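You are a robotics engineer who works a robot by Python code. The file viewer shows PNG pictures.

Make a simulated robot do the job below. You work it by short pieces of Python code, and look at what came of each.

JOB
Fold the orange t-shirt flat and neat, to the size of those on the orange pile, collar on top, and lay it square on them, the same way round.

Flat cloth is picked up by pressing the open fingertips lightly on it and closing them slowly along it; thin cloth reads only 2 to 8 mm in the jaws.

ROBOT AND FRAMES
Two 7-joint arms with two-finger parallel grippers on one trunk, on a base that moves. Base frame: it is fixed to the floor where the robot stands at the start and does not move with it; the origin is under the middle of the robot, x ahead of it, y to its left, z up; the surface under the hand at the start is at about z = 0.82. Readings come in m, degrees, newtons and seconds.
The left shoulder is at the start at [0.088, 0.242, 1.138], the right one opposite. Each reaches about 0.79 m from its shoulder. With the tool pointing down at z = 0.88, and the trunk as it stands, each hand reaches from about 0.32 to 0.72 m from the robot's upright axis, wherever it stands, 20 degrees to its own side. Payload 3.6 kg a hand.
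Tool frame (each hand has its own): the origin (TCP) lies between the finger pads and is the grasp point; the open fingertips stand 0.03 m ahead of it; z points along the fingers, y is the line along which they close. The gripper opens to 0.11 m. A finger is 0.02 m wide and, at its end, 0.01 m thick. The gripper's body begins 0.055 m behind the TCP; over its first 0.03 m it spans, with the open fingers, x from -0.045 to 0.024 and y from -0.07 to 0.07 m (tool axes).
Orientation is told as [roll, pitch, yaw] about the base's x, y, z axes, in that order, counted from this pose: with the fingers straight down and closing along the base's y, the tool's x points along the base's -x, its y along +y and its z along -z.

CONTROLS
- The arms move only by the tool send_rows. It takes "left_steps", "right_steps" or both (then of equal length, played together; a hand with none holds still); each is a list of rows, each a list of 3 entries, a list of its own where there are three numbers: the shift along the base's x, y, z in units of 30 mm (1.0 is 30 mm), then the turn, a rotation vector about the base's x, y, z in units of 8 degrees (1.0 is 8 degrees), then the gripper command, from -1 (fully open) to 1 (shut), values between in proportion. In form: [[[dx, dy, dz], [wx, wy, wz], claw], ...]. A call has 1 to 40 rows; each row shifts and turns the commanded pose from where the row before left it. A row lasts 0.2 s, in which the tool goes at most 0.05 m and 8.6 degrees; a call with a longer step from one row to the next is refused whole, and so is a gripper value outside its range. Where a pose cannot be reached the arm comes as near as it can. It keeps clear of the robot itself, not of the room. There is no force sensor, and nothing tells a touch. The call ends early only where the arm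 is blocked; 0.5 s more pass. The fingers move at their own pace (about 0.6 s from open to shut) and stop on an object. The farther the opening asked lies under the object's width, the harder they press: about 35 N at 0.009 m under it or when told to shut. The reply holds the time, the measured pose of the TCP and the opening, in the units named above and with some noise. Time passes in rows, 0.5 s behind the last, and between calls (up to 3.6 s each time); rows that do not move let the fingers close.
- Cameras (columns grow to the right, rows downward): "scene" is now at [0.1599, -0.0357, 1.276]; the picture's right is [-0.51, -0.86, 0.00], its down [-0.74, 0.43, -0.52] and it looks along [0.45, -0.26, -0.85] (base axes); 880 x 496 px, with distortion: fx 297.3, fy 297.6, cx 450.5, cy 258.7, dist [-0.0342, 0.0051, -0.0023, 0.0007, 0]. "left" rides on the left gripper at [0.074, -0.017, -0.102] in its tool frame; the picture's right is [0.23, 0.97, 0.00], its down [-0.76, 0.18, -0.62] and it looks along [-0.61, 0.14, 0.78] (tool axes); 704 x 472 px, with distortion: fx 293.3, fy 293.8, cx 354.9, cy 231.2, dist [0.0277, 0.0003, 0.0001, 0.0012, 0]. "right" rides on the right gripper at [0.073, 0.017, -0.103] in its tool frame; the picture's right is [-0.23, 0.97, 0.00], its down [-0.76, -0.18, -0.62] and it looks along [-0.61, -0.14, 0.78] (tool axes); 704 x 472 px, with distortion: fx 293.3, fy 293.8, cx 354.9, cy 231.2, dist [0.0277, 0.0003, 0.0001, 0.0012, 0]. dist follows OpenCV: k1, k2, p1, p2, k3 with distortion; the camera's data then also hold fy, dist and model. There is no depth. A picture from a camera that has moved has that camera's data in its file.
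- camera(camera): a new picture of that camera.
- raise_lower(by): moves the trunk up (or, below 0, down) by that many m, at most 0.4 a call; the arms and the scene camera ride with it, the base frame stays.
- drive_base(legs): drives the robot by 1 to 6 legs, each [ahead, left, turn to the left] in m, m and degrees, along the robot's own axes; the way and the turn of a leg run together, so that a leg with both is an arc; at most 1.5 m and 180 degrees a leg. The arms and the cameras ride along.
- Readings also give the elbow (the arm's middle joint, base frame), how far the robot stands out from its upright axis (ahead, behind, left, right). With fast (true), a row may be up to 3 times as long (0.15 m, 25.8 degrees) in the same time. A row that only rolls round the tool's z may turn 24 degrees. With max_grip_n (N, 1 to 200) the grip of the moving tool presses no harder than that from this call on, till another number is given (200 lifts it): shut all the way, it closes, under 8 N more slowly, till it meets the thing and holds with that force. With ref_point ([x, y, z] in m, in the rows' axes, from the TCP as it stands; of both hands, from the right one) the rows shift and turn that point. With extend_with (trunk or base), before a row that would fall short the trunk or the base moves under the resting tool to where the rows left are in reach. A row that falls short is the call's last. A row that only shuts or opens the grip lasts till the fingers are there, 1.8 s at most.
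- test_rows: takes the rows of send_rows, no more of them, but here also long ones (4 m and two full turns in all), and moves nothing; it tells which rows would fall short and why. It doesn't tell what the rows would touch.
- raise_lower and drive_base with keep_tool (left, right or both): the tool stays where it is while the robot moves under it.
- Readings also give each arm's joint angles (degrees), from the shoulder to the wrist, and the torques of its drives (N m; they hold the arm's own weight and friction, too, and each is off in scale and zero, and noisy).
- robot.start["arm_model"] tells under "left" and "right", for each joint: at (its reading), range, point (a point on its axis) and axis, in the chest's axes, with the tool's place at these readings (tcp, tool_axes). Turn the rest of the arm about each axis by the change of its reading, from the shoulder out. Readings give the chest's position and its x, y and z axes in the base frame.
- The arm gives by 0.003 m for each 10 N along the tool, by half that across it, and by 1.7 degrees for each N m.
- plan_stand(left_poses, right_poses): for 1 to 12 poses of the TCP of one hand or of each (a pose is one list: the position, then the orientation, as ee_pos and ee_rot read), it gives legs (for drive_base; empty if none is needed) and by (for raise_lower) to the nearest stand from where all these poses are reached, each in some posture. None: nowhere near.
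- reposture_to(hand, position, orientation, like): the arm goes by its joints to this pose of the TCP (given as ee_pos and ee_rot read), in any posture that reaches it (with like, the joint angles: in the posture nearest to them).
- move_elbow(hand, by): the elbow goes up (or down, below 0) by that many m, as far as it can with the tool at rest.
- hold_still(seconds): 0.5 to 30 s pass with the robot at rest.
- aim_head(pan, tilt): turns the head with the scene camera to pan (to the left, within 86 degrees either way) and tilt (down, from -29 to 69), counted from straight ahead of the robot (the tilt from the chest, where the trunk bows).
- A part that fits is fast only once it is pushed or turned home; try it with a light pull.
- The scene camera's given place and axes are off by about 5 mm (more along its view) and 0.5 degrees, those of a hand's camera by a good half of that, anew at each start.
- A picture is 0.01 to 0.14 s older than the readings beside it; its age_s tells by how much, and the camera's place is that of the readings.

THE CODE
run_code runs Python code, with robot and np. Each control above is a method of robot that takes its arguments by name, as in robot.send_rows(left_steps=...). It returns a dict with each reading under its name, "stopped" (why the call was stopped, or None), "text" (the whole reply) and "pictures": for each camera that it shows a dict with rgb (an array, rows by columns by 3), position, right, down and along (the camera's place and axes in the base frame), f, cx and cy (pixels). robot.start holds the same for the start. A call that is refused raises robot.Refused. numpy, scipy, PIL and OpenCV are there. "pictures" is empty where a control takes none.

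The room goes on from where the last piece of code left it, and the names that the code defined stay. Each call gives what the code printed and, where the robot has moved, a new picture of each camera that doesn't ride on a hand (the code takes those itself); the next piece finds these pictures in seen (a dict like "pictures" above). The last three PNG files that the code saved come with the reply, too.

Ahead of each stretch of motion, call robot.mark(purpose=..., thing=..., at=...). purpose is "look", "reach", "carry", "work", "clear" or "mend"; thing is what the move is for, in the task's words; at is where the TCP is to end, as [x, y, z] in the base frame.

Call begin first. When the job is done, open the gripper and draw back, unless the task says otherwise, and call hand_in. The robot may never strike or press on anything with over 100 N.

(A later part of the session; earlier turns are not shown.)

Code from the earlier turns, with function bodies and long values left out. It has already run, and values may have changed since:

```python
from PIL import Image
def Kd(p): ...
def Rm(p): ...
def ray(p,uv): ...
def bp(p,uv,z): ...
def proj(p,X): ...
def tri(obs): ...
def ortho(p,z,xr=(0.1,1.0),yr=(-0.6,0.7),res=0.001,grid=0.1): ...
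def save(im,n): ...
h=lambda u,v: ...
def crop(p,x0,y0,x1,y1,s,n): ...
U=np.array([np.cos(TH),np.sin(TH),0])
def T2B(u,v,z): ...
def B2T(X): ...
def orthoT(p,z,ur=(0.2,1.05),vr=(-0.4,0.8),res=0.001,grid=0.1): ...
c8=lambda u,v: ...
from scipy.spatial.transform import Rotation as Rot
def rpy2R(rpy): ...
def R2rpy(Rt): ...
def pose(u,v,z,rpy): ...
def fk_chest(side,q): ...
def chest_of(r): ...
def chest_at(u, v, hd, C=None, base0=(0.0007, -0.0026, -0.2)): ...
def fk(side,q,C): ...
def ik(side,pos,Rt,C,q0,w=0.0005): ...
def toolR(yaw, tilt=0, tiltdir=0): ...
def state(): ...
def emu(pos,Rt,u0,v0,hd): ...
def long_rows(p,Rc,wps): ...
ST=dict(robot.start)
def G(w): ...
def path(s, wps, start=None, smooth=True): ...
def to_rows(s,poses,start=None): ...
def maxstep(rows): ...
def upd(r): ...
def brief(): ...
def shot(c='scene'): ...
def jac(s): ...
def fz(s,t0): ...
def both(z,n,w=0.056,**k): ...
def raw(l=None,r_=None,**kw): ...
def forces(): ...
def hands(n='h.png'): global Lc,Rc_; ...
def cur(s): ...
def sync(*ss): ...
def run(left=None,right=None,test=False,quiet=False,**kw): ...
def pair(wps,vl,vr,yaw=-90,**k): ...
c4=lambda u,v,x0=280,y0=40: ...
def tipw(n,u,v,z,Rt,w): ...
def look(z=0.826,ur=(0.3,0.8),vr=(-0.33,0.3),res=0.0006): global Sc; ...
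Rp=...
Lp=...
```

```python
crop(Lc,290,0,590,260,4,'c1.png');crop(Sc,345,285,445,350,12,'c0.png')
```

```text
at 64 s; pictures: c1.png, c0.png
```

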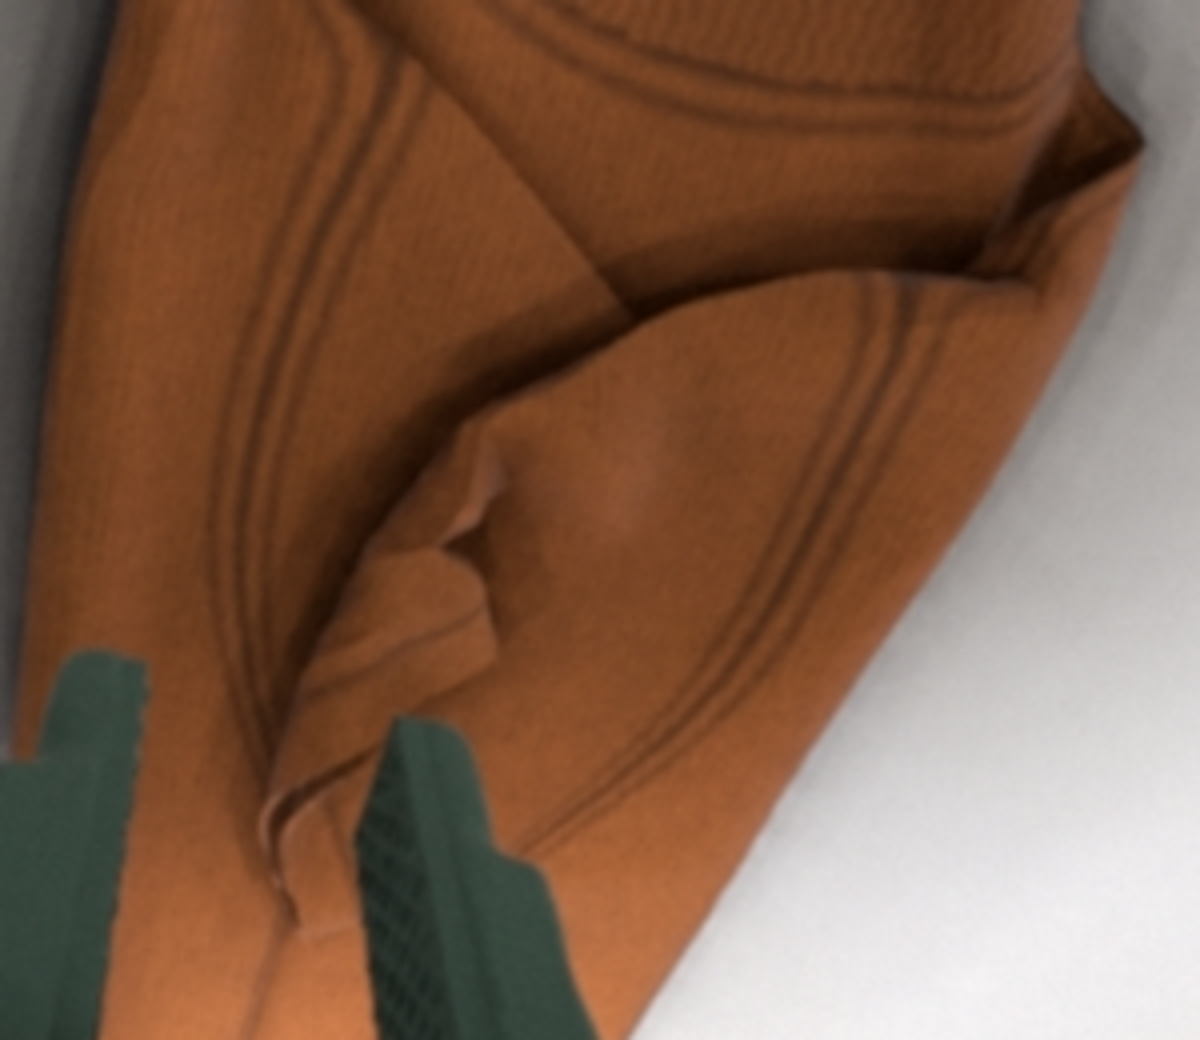

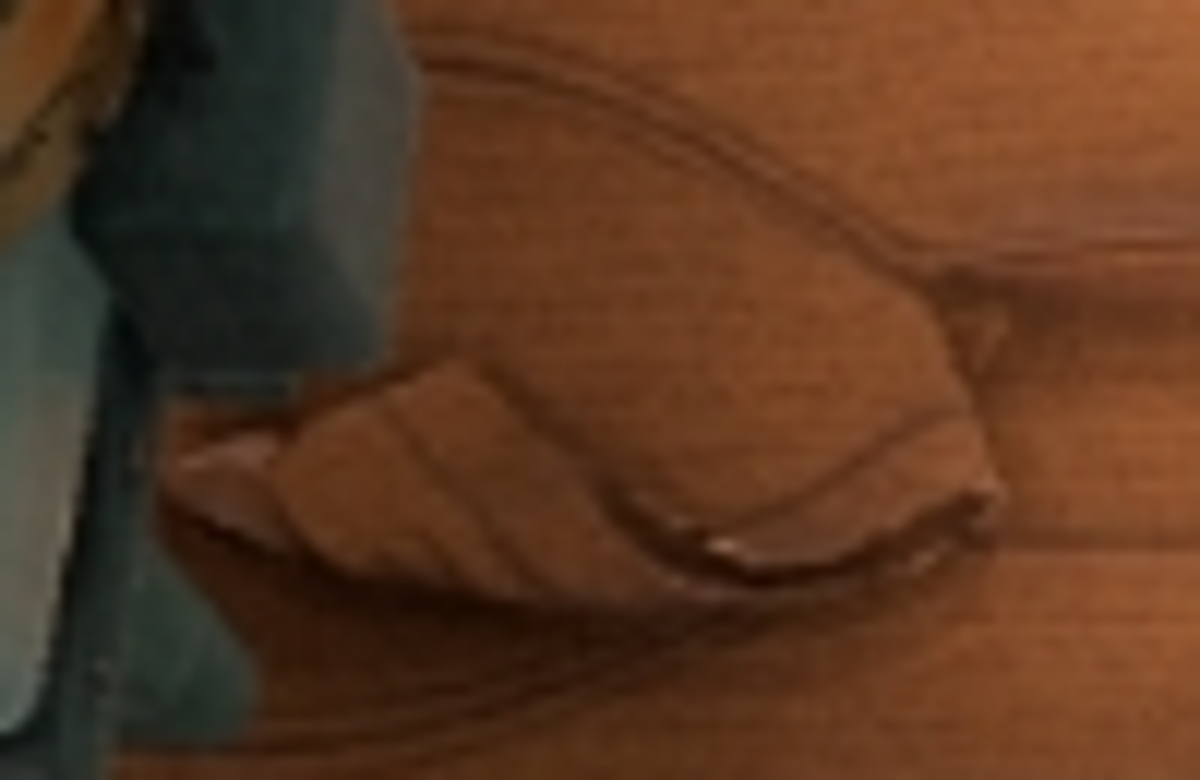

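```python
cc=lambda x0,y0,s:(lambda u,v:(x0+(u+.5)/s-.5,y0+(v+.5)/s-.5))
a=cc(290,0,4);b=cc(345,285,12)
for k,o in {'tip':[(Lc,a(497,662)),(Sc,b(462,362))],'stitch end':[(Lc,a(487,607)),(Sc,b(385,397))],'kink':[(Lc,a(440,547)),(Sc,b(275,450))],'low corner':[(Lc,a(300,935)),(Sc,b(1000,497))],'stitch fold':[(Lc,a(300,700)),(Sc,b(540,600))]}.items():
    X,e=tri(o);print(k,B2T(X).round(4),e)
print([B2T(bp(Lc,q,0.82)).round(3) for q in[(300,170),(400,190)]])
print('robot parts seen from the left hand:')
for q,z in(((113,172),0.25),((113,172),0.05),((100,110),0.3),((66,0),0.6),((42,265),0.9),((42,265),1.0),((42,265),1.1)): print(q,z,B2T(bp(Lc,q,z)).round(3))
```

```text
tip [0.4887 0.0817 0.8453] [np.float64(0.0008), np.float64(0.0008)]
stitch end [0.4829 0.0919 0.845 ] [np.float64(0.0007), np.float64(0.0007)]
kink [0.4683 0.1036 0.8528] [np.float64(0.0006), np.float64(0.0006)]
low corner [0.4718 0.0039 0.8366] [np.float64(0.0004), np.float64(0.0004)]
stitch fold [0.454  0.0663 0.8405] [np.float64(0.0011), np.float64(0.0011)]
[array([0.408, 0.052, 0.82 ]), array([0.499, 0.044, 0.82 ])]
robot parts seen from the left hand:
(113, 172) 0.25 [-0.017 -0.332  0.25 ]
(113, 172) 0.05 [-0.121 -0.46   0.05 ]
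(100, 110) 0.3 [ 0.021 -0.149  0.3  ]
(66, 0) 0.6 [0.172 0.091 0.6  ]
(42, 265) 0.9 [0.272 0.018 0.9  ]
(42, 265) 1.0 [0.357 0.128 1.   ]
(42, 265) 1.1 [0.442 0.238 1.1  ]
at 64 s; pictures: none, as the robot has not moved
```

```python
robot.mark(purpose="mend",thing="orange t-shirt: turned-back sleeve tip",at=list(map(float,T2B(.415,.088,.89))))
Lp=path('left',[tipw(5,.505,.086,.875,toolR(-90,-3),0),tipw(9,.514,.085,.836,toolR(-90,-5),0),tipw(13,.47,.086,.8355,toolR(-90,-4),0),tipw(17,.435,.088,.837,toolR(-90,0),0),tipw(20,.412,.088,.852,toolR(-90,0),0),tipw(24,.41,.07,.91,toolR(-80,0),0.02)])
if run(Lp,None,test=True):
    run(Lp,None);look(0.83);crop(Sc,300,255,600,385,5,'c0.png')
```

```text
{'left_steps': (0.0247, 3.46)} every row is in reach
left uvz [0.4094 0.0699 0.9407] rpy [-0.2, 0.0, -95.7] w 0.0196 q [95.6, 34.4, -85.7, 128.5, 125.4, -114.8, 51.5] elb [0.399 0.359 1.113]
right uvz [ 0.5199 -0.2249  0.9145] rpy [10.2, -0.2, -105.4] w 0.0144 q [104.4, 46.3, -100.9, 116.9, -129.7, 93.6, -45.8] elb [ 0.362 -0.483  1.146]
t 69.2 stopped None
at 69 s; pictures: scene, h.png, os.png, c0.png
```

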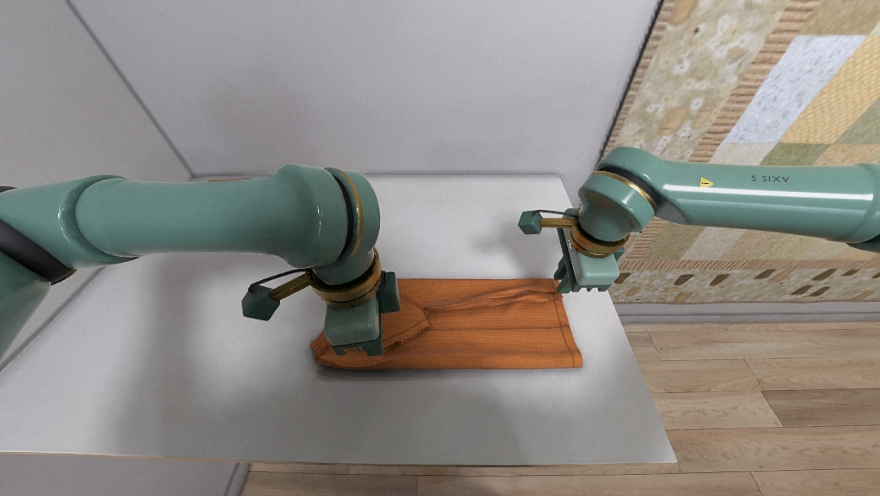

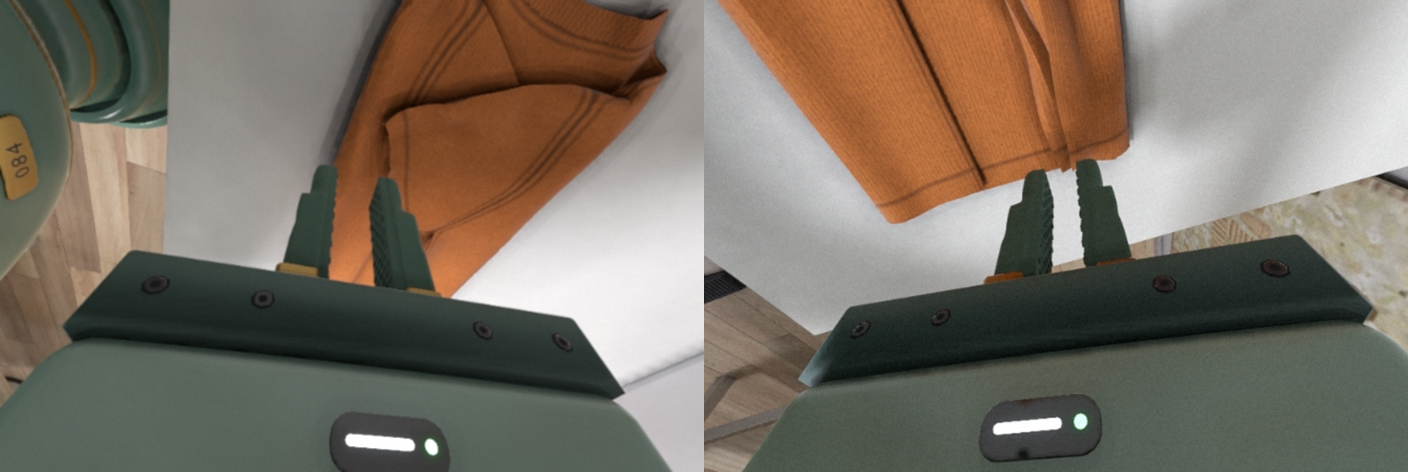

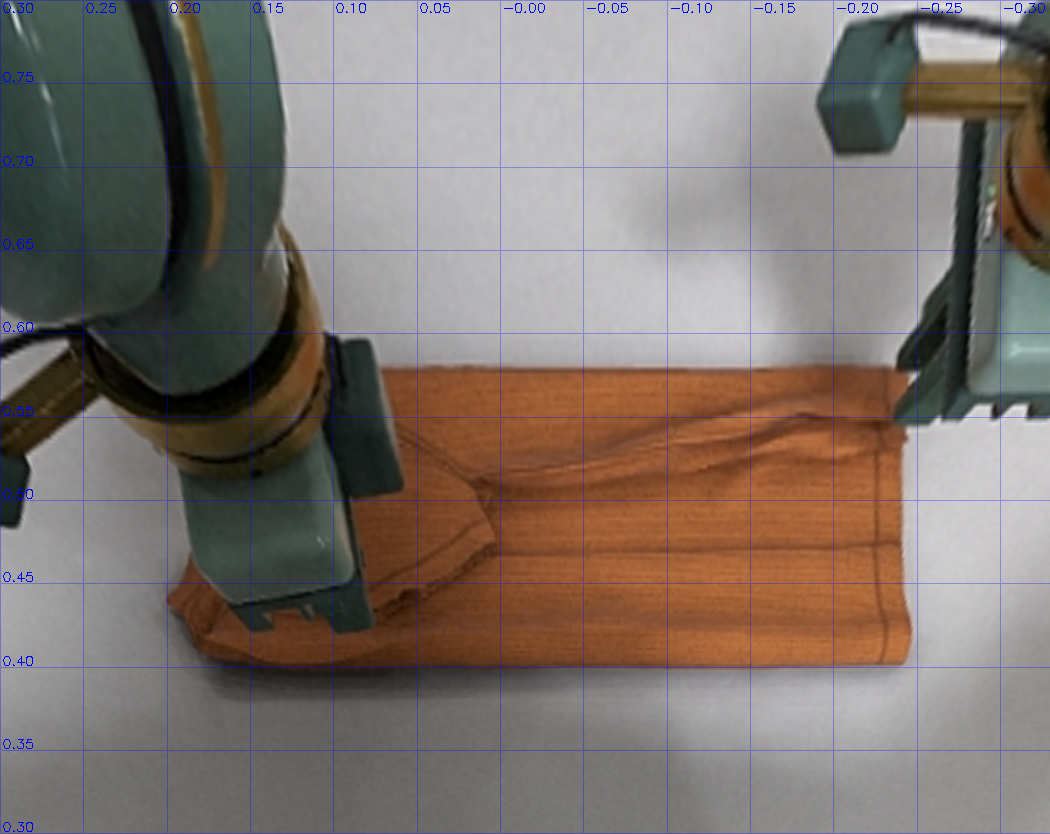

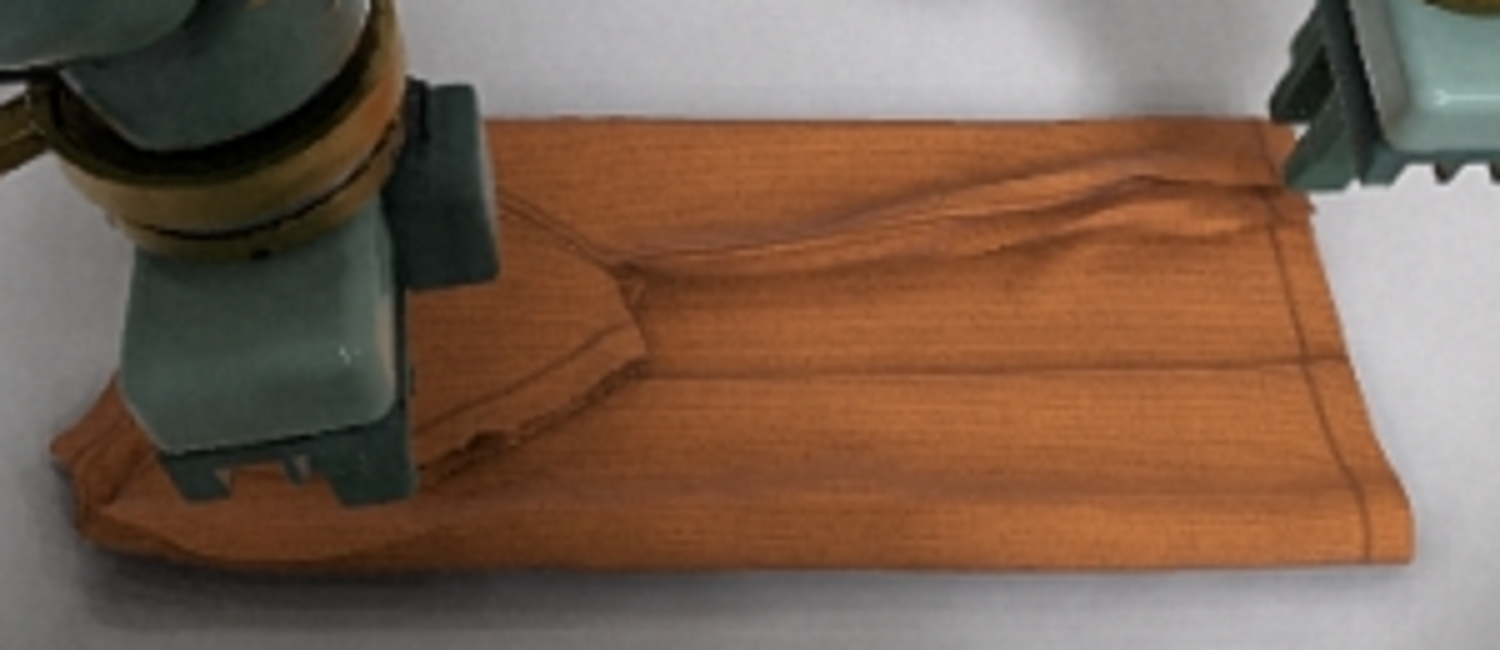

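```python
Lkeep=Lc
def hit(p,uv,ax,val):
    o=B2T(p['position']);d=B2T(ray(p,uv));return o+d*(val-o[ax])/d[ax]
print(B2T(Lc['position']))
for q in[(0,280),(35,238),(65,190),(72,150),(68,105),(55,60),(25,5),(0,120),(22,118),(38,185),(8,205)]:
    print(q,hit(Lc,q,0,0.21).round(3),hit(Lc,q,0,0.17).round(3),hit(Lc,q,1,-0.035).round(3))
print('ribs')
for q in[(72,110),(100,122),(130,122),(140,100),(133,50),(125,5),(100,90),(90,40),(165,125)]:
    print(q,hit(Lc,q,1,-0.035).round(3),hit(Lc,q,1,-0.12).round(3),hit(Lc,q,1,0.03).round(3))
im=np.clip(Lc['rgb'][0:330,0:220].astype(float)*1.5,0,255).astype(np.uint8)
Image.fromarray(im).resize((880,1320),Image.BICUBIC).save('c1.png')
```

```text
[0.37995415 0.14116772 1.042     ]
(0, 280) [ 0.21  -0.105  0.896] [ 0.17  -0.164  0.862] [ 0.259 -0.035  0.938]
(35, 238) [ 0.21  -0.092  0.865] [ 0.17  -0.147  0.823] [ 0.252 -0.035  0.908]
(65, 190) [ 0.21  -0.068  0.83 ] [ 0.17  -0.117  0.78 ] [ 0.237 -0.035  0.863]
(72, 150) [ 0.21  -0.037  0.816] [ 0.17  -0.079  0.763] [ 0.212 -0.035  0.819]
(68, 105) [ 0.21  -0.002  0.812] [ 0.17  -0.035  0.758] [ 0.17  -0.035  0.758]
(55, 60) [0.21  0.03  0.815] [0.17  0.004 0.762] [ 0.111 -0.035  0.683]
(25, 5) [0.21  0.061 0.828] [0.17  0.042 0.777] [ 0.008 -0.035  0.572]
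(0, 120) [0.21  0.004 0.862] [ 0.17  -0.029  0.819] [ 0.162 -0.035  0.811]
(22, 118) [0.21  0.001 0.849] [ 0.17  -0.033  0.803] [ 0.167 -0.035  0.8  ]
(38, 185) [ 0.21  -0.05   0.851] [ 0.17  -0.095  0.806] [ 0.223 -0.035  0.866]
(8, 205) [ 0.21  -0.052  0.874] [ 0.17  -0.098  0.835] [ 0.225 -0.035  0.889]
ribs
(72, 110) [ 0.177 -0.035  0.764] [ 0.079 -0.12   0.63 ] [0.252 0.03  0.866]
(100, 122) [ 0.2   -0.035  0.767] [ 0.114 -0.12   0.634] [0.267 0.03  0.868]
(130, 122) [ 0.215 -0.035  0.749] [ 0.135 -0.12   0.608] [0.276 0.03  0.857]
(140, 100) [ 0.197 -0.035  0.698] [ 0.109 -0.12   0.532] [0.265 0.03  0.825]
(133, 50) [ 0.122 -0.035  0.568] [-0.002 -0.12   0.339] [0.217 0.03  0.743]
(125, 5) [ 0.014 -0.035  0.384] [-0.163 -0.12   0.066] [0.149 0.03  0.627]
(100, 90) [ 0.166 -0.035  0.709] [ 0.063 -0.12   0.549] [0.245 0.03  0.832]
(90, 40) [ 0.089 -0.035  0.595] [-0.052 -0.12   0.379] [0.196 0.03  0.76 ]
(165, 125) [ 0.237 -0.035  0.731] [ 0.168 -0.12   0.58 ] [0.29  0.03  0.845]
at 69 s; pictures: c1.png
```

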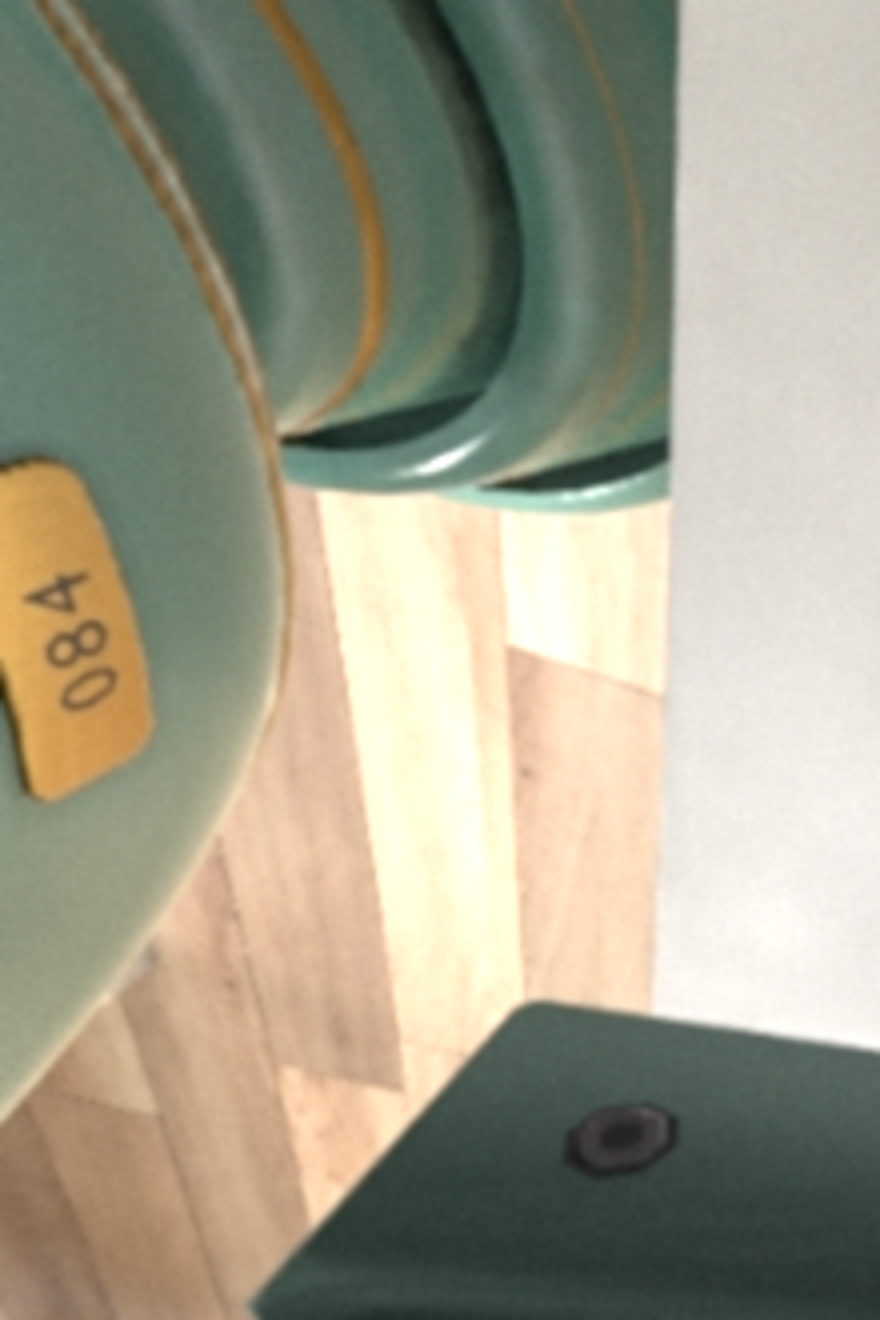

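```python
def toolX(yaw,tu=0,tv=0):
    # lean fingers toward +u by tu, then swing about u so that they point toward +v by tv
    return Rot.from_rotvec(U*np.radians(tv)).as_matrix()@toolR(yaw,tu)
print(B2T(toolX(0,10,30)[:,2]).round(2))
UN,UFa=.445,.555
def crossw(s):
    u,yaw,tu=(UN,0,10) if s=='left' else (UFa,-180,-10)
    return lambda n,v,z,tv,w=0: tipw(n,u,v,z,toolX(yaw,tu,tv),w)
cl,cr=crossw('left'),crossw('right')
Lp=path('left',[cl(16,-.213,.865,0,.038)]);Rp=path('right',[cr(16,-.213,.865,0,.038)])
run(Lp,Rp,test=True)
def emutest(wl,wr,du,dv,hd=0):
    # wl/wr: list of (wp, shifted?) ; shifted poses are as seen from a base moved by du,dv and turned by hd
    a={}
    b=np.array(list(ST['robot x, y, heading'][:2])+[0])
    Rz=Rot.from_euler('z',-hd,degrees=True).as_matrix()
    for s,w in(('left',wl),('right',wr)):
        ps=[]
        for (n,p,Rt,g),sh in w:
            if sh: p=Rz@(p-b-T2B(du,dv,0))+b;Rt=Rz@Rt
            ps.append((p,Rt,G(g)))
        a[s+'_steps']=long_rows(*cur(s),ps)
    return robot.test_rows(**a)['text']
for tv in(-40,-30):
    seq=lambda c:[(c(0,-.213,.865,0),0),(c(0,-.2,.827,0),0),(c(0,-.17,.90,-5),0),(c(0,-.115,.955,-15),0),(c(0,.125,.91,-28),1),(c(0,.145,.855,tv),1),(c(0,.19,.86,tv),1)]
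    print(tv,emutest(seq(cl),seq(cr),0,.205))
```

```text
[ 0.17  0.49 -0.85]
{'left_steps': (0.0269, 7.51), 'right_steps': (0.0044, 8.55)} every row is in reach
-40 right hand would fall short: row 6, 7 (row 6: joint 2 at its end (1 is at the shoulder); short by 0.007 m and 1.0 degrees; no clear posture reaches the last pose from here; it does with the base 0.071 m ahead and 0.071 to the left; it does with the tool turned by [15.0, -23.0, 11.0] degrees about the base axes; with extend_with the robot looks for a place from which the rows are in reach)
-30 right hand would fall short: row 7 (row 7: joint 2 at its end (1 is at the shoulder); short by 0.014 m and 0.0 degrees; the last pose is in reach with the trunk moved by -0.15 m; with extend_with the robot looks for a place from which the rows are in reach)
at 69 s; pictures: scene
```

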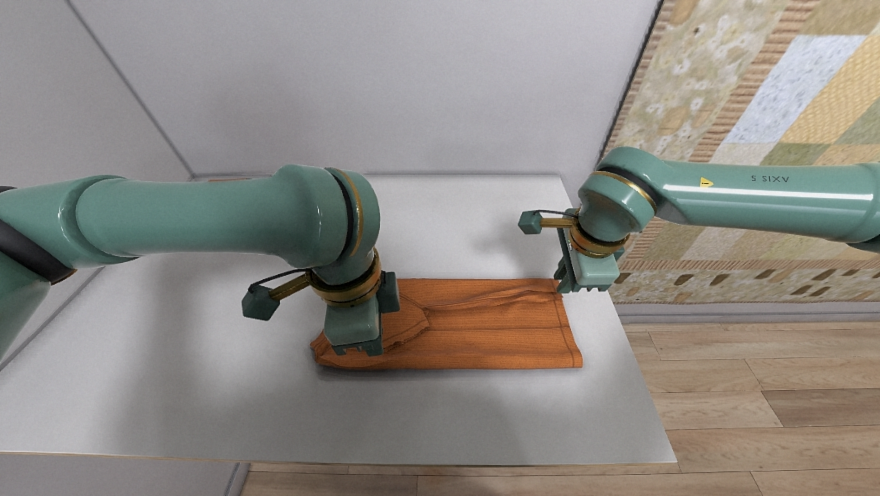

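```python
for dv in(.24,.26):
  for tv in(-45,-38):
    seq=lambda c:[(c(0,-.213,.865,0),0),(c(0,-.2,.827,0),0),(c(0,-.18,.89,-8),0),(c(0,-.14,.94,-22),0),(c(0,.13,.90,-32),1),(c(0,.145,.855,tv),1),(c(0,.19,.86,tv+8),1),(c(0,.2,.90,tv+25),1)]
    print(dv,tv,emutest(seq(cl),seq(cr),0,dv))
```

```text
0.24 -45 every row is in reach
0.24 -38 every row is in reach
0.26 -45 every row is in reach
0.26 -38 every row is in reach
at 69 s; pictures: scene
```

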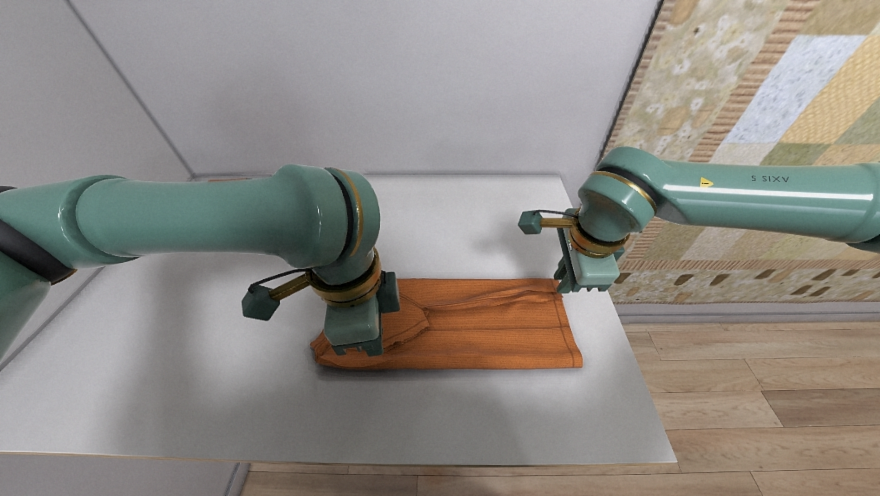

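```python
robot.mark(purpose="reach",thing="orange t-shirt: both hem corners",at=list(map(float,T2B(UN,-.213,.855))))
Lp=path('left',[cl(17,-.213,.862,0,.038)]);Rp=path('right',[cr(14,-.213,.868,0,.038),cr(17,-.213,.862,0,.038)])
Rp=path('right',[cr(17,-.213,.862,0,.038)])
if run(Lp,Rp,test=True):
    run(Lp,Rp);look(0.828)
    save(np.hstack([orthoT(Lc,0.828,(0.36,0.64),(-0.33,-0.05),0.0004,0.02),orthoT(Rc_,0.828,(0.36,0.64),(-0.33,-0.05),0.0004,0.02)]),'oh.png')
```

```text
{'left_steps': (0.0254, 7.1), 'right_steps': (0.0042, 8.08)} every row is in reach
left uvz [ 0.439  -0.2133  0.8922] rpy [0.2, -9.8, -15.4] w 0.0376 q [98.9, -20.1, -99.3, 76.0, 110.9, -99.3, 128.2] elb [0.409 0.072 1.124]
right uvz [ 0.5606 -0.213   0.8912] rpy [0.1, -10.3, 164.9] w 0.0384 q [94.0, 33.6, -90.5, 86.8, -123.9, 111.7, 16.5] elb [ 0.4   -0.425  1.105]
t 73.4 stopped None
at 73 s; pictures: scene, h.png, os.png, oh.png
```

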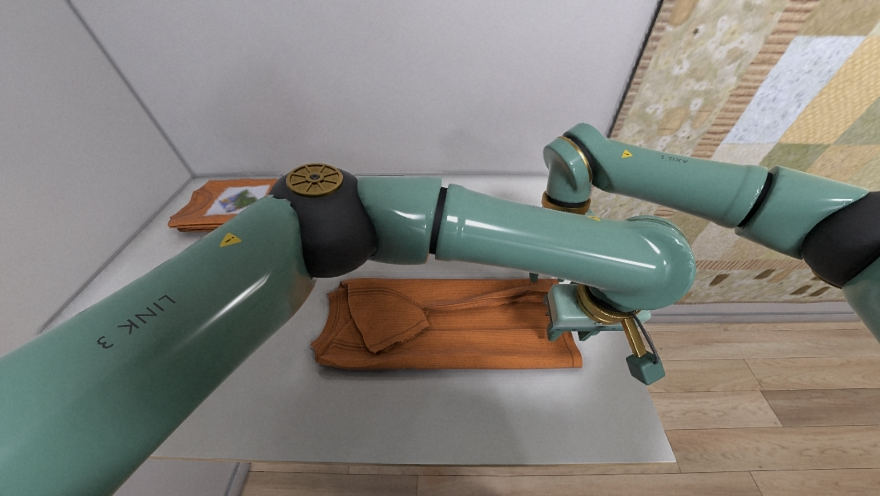

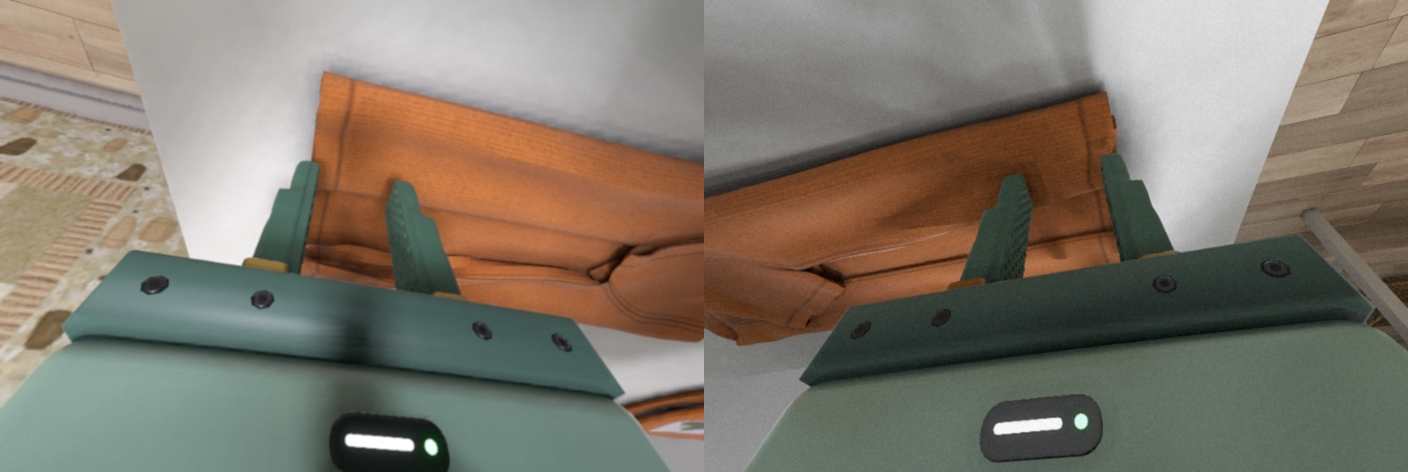

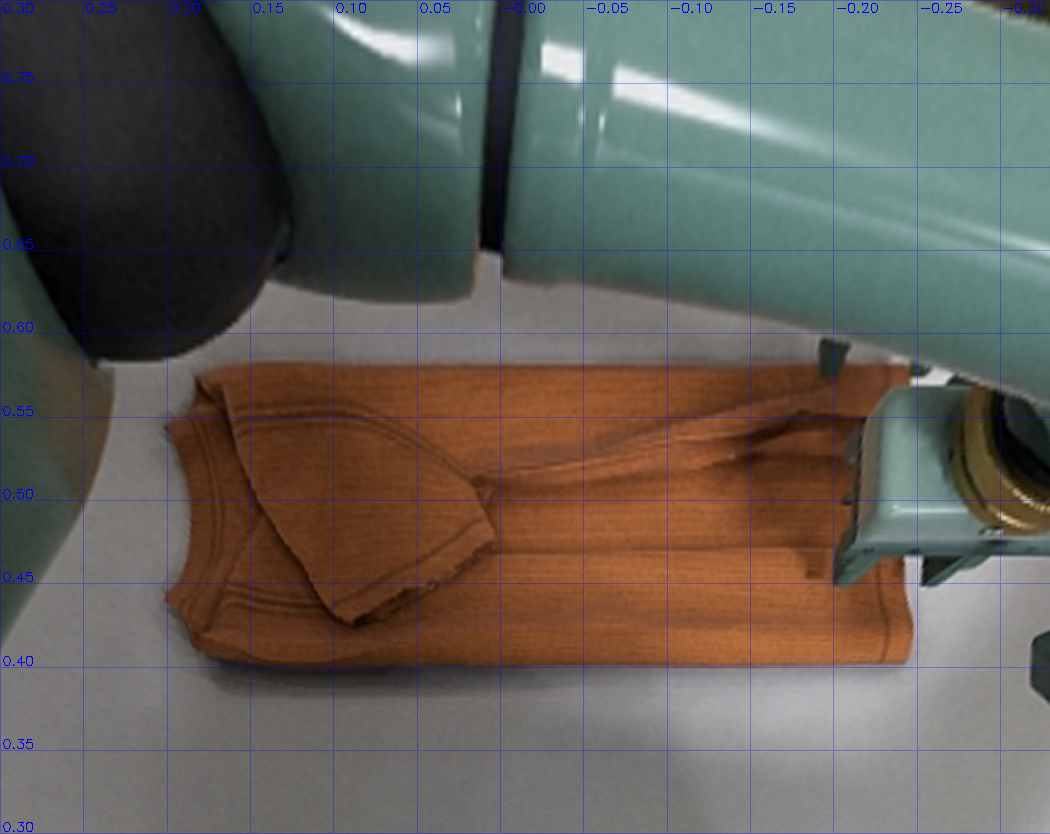

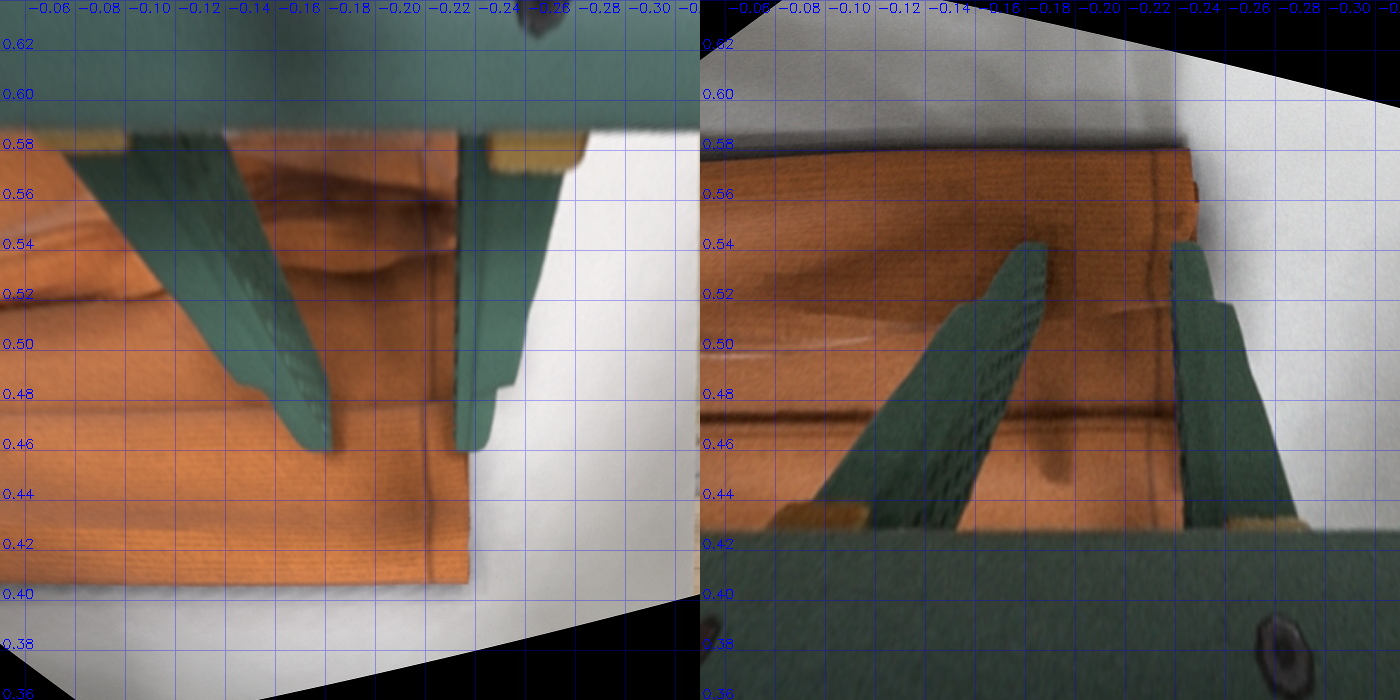

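```python
vl,vr=-.206,-.216
run(path('left',[cl(4,vl,.840,0,.038)]),path('right',[cr(4,vr,.843,0,.038)]),quiet=True)
T0={s:np.array(ST[s+'_joint torques']) for s in('left','right')}
zl,zr=.825,.827
run(path('left',[cl(3,vl,zl,0,.038)]),path('right',[cr(3,vr,zr,0,.038)]),quiet=True);forces();hands('h0.png')
```

```text
[([0.4384, -0.2064, 0.8572], 4.4, 0.0376), ([0.5604, -0.2161, 0.8589], 6.5, 0.0382)] 75.5
at 75 s; pictures: scene, h0.png
```

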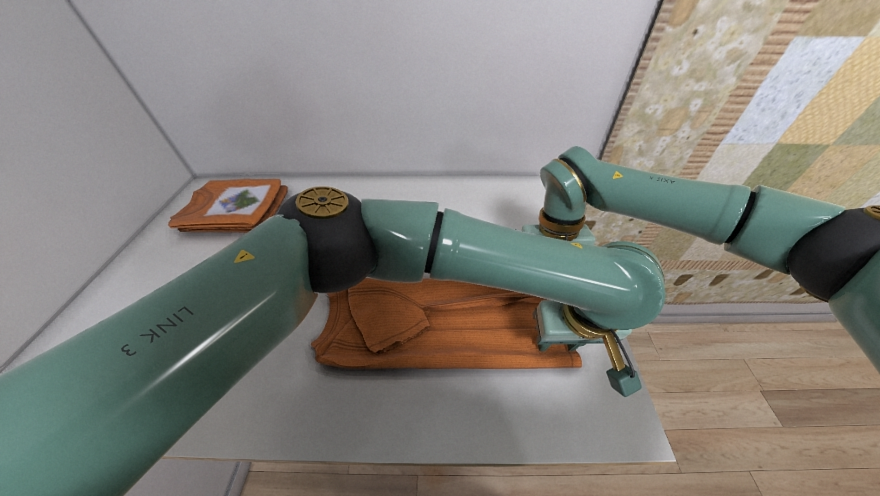

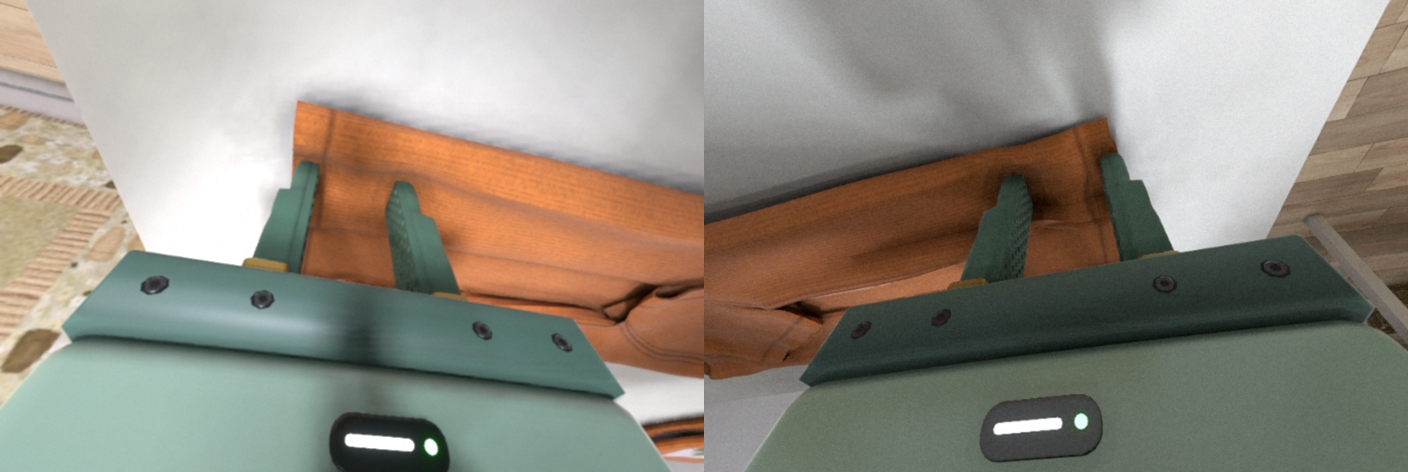

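```python
zl,zr=.823,.8255
run(path('left',[cl(1,vl,zl,0,.038),cl(8,vl+.015,zl,0,0),cl(10,vl+.015,zl,0,0)],smooth=False),path('right',[cr(1,vr,zr,0,.038),cr(8,vr+.015,zr,0,0),cr(10,vr+.015,zr,0,0)],smooth=False),quiet=True);forces();hands('h0.png')
robot.mark(purpose="work",thing="orange t-shirt: fold the hem up to the shoulders",at=list(map(float,T2B(UN,.16,.875))))
vl+=.015;vr+=.015
Lp=path('left',[cl(4,vl+.006,.868,-4),cl(10,vl+.058,.942,-22)]);Rp=path('right',[cr(4,vr+.006,.870,-4),cr(10,vr+.058,.944,-22)])
if min(ST['left_width'],ST['right_width'])>0.003 and run(Lp,Rp,test=True):
    run(Lp,Rp);look(0.828)
```

```text
[([0.4379, -0.1921, 0.8569], 9.0, 0.0078), ([0.5605, -0.2012, 0.8584], 7.1, 0.007)] 77.8
{'left_steps': (0.0212, 4.04), 'right_steps': (0.0212, 4.04)} every row is in reach
left uvz [ 0.439  -0.1218  0.9704] rpy [-21.9, -9.2, -11.9] w 0.0068 q [100.1, 10.6, -88.0, 112.8, 100.5, -87.1, 131.2] elb [0.438 0.235 1.135]
right uvz [ 0.5608 -0.1318  0.9714] rpy [22.7, -9.5, 160.7] w 0.0034 q [111.1, 9.1, -104.9, 73.5, -126.2, 132.4, 15.3] elb [ 0.435 -0.298  1.186]
t 80.3 stopped None
at 80 s; pictures: scene, h0.png, h.png, os.png
```

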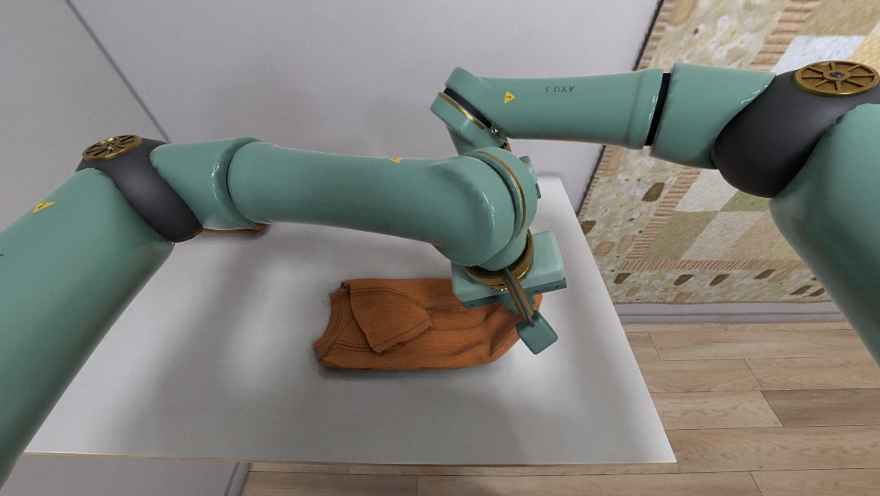

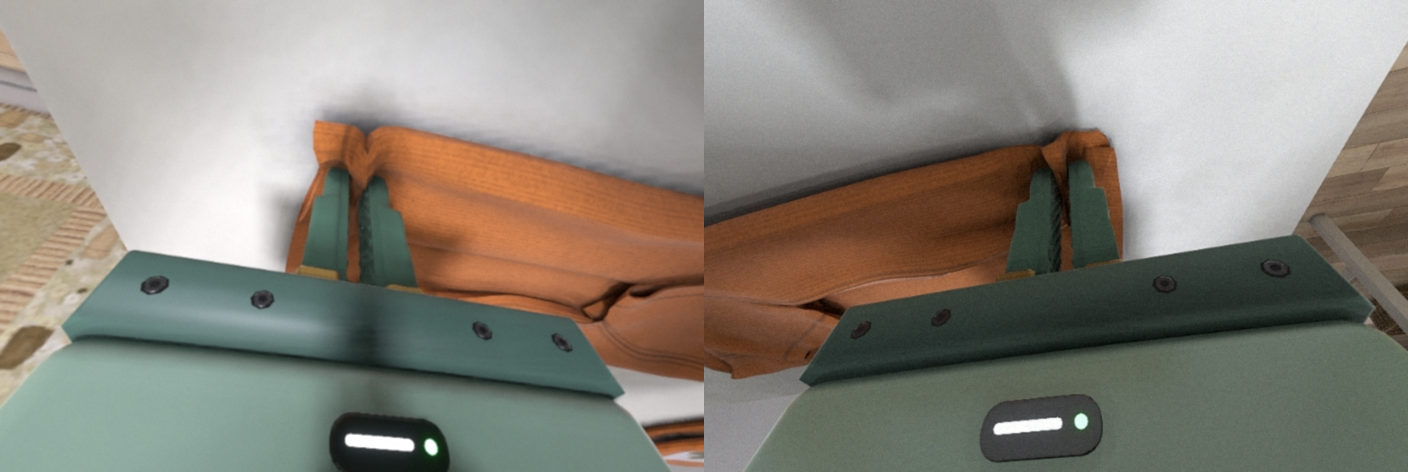

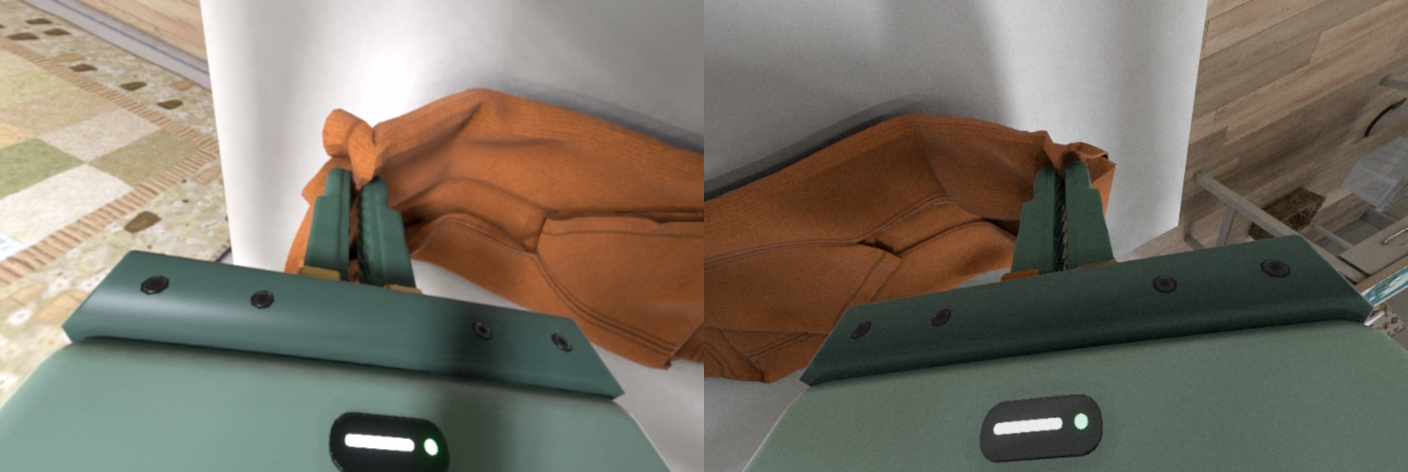

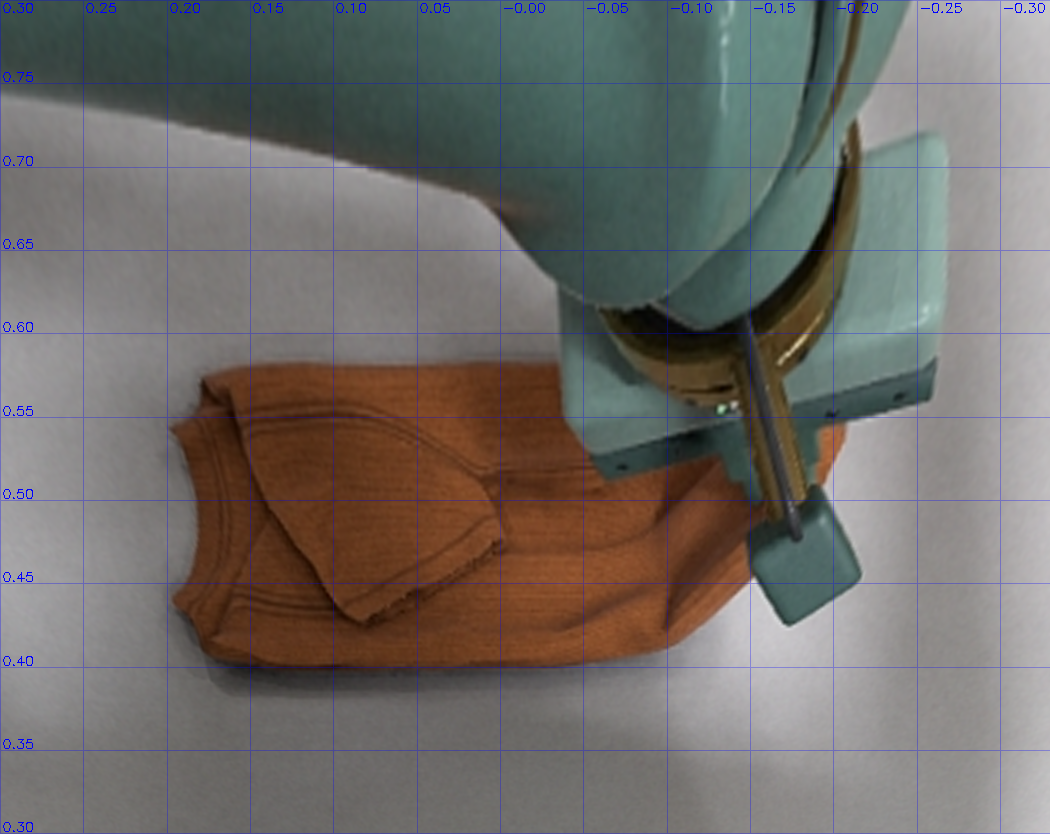

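```python
crop(Rc_,180,70,450,300,5,'c1.png')
r=robot.drive_base(legs=[[0,0.225,0]]);upd(r);sync();brief();print(ST['robot x, y, heading'],B2T(list(ST['robot x, y, heading'][:2])+[0]),ST['stands out'])
look(0.828)
```

```text
left uvz [0.4386 0.1076 0.9704] rpy [-22.3, -9.1, -11.9] w 0.0068 q [99.9, 10.7, -88.0, 112.9, 100.3, -86.9, 131.2] elb [0.439 0.464 1.134]
right uvz [0.5609 0.0976 0.9711] rpy [22.7, -9.5, 160.6] w 0.0034 q [111.1, 9.2, -104.9, 73.6, -126.2, 132.4, 15.3] elb [ 0.434 -0.07   1.186]
t 82.4 stopped None
[0.0853, 0.1784, -15.3] [0.03486213 0.19464656 0.        ] [0.64, 0.31, 0.33, 0.33]
at 82 s; pictures: scene, c1.png, h.png, os.png
```

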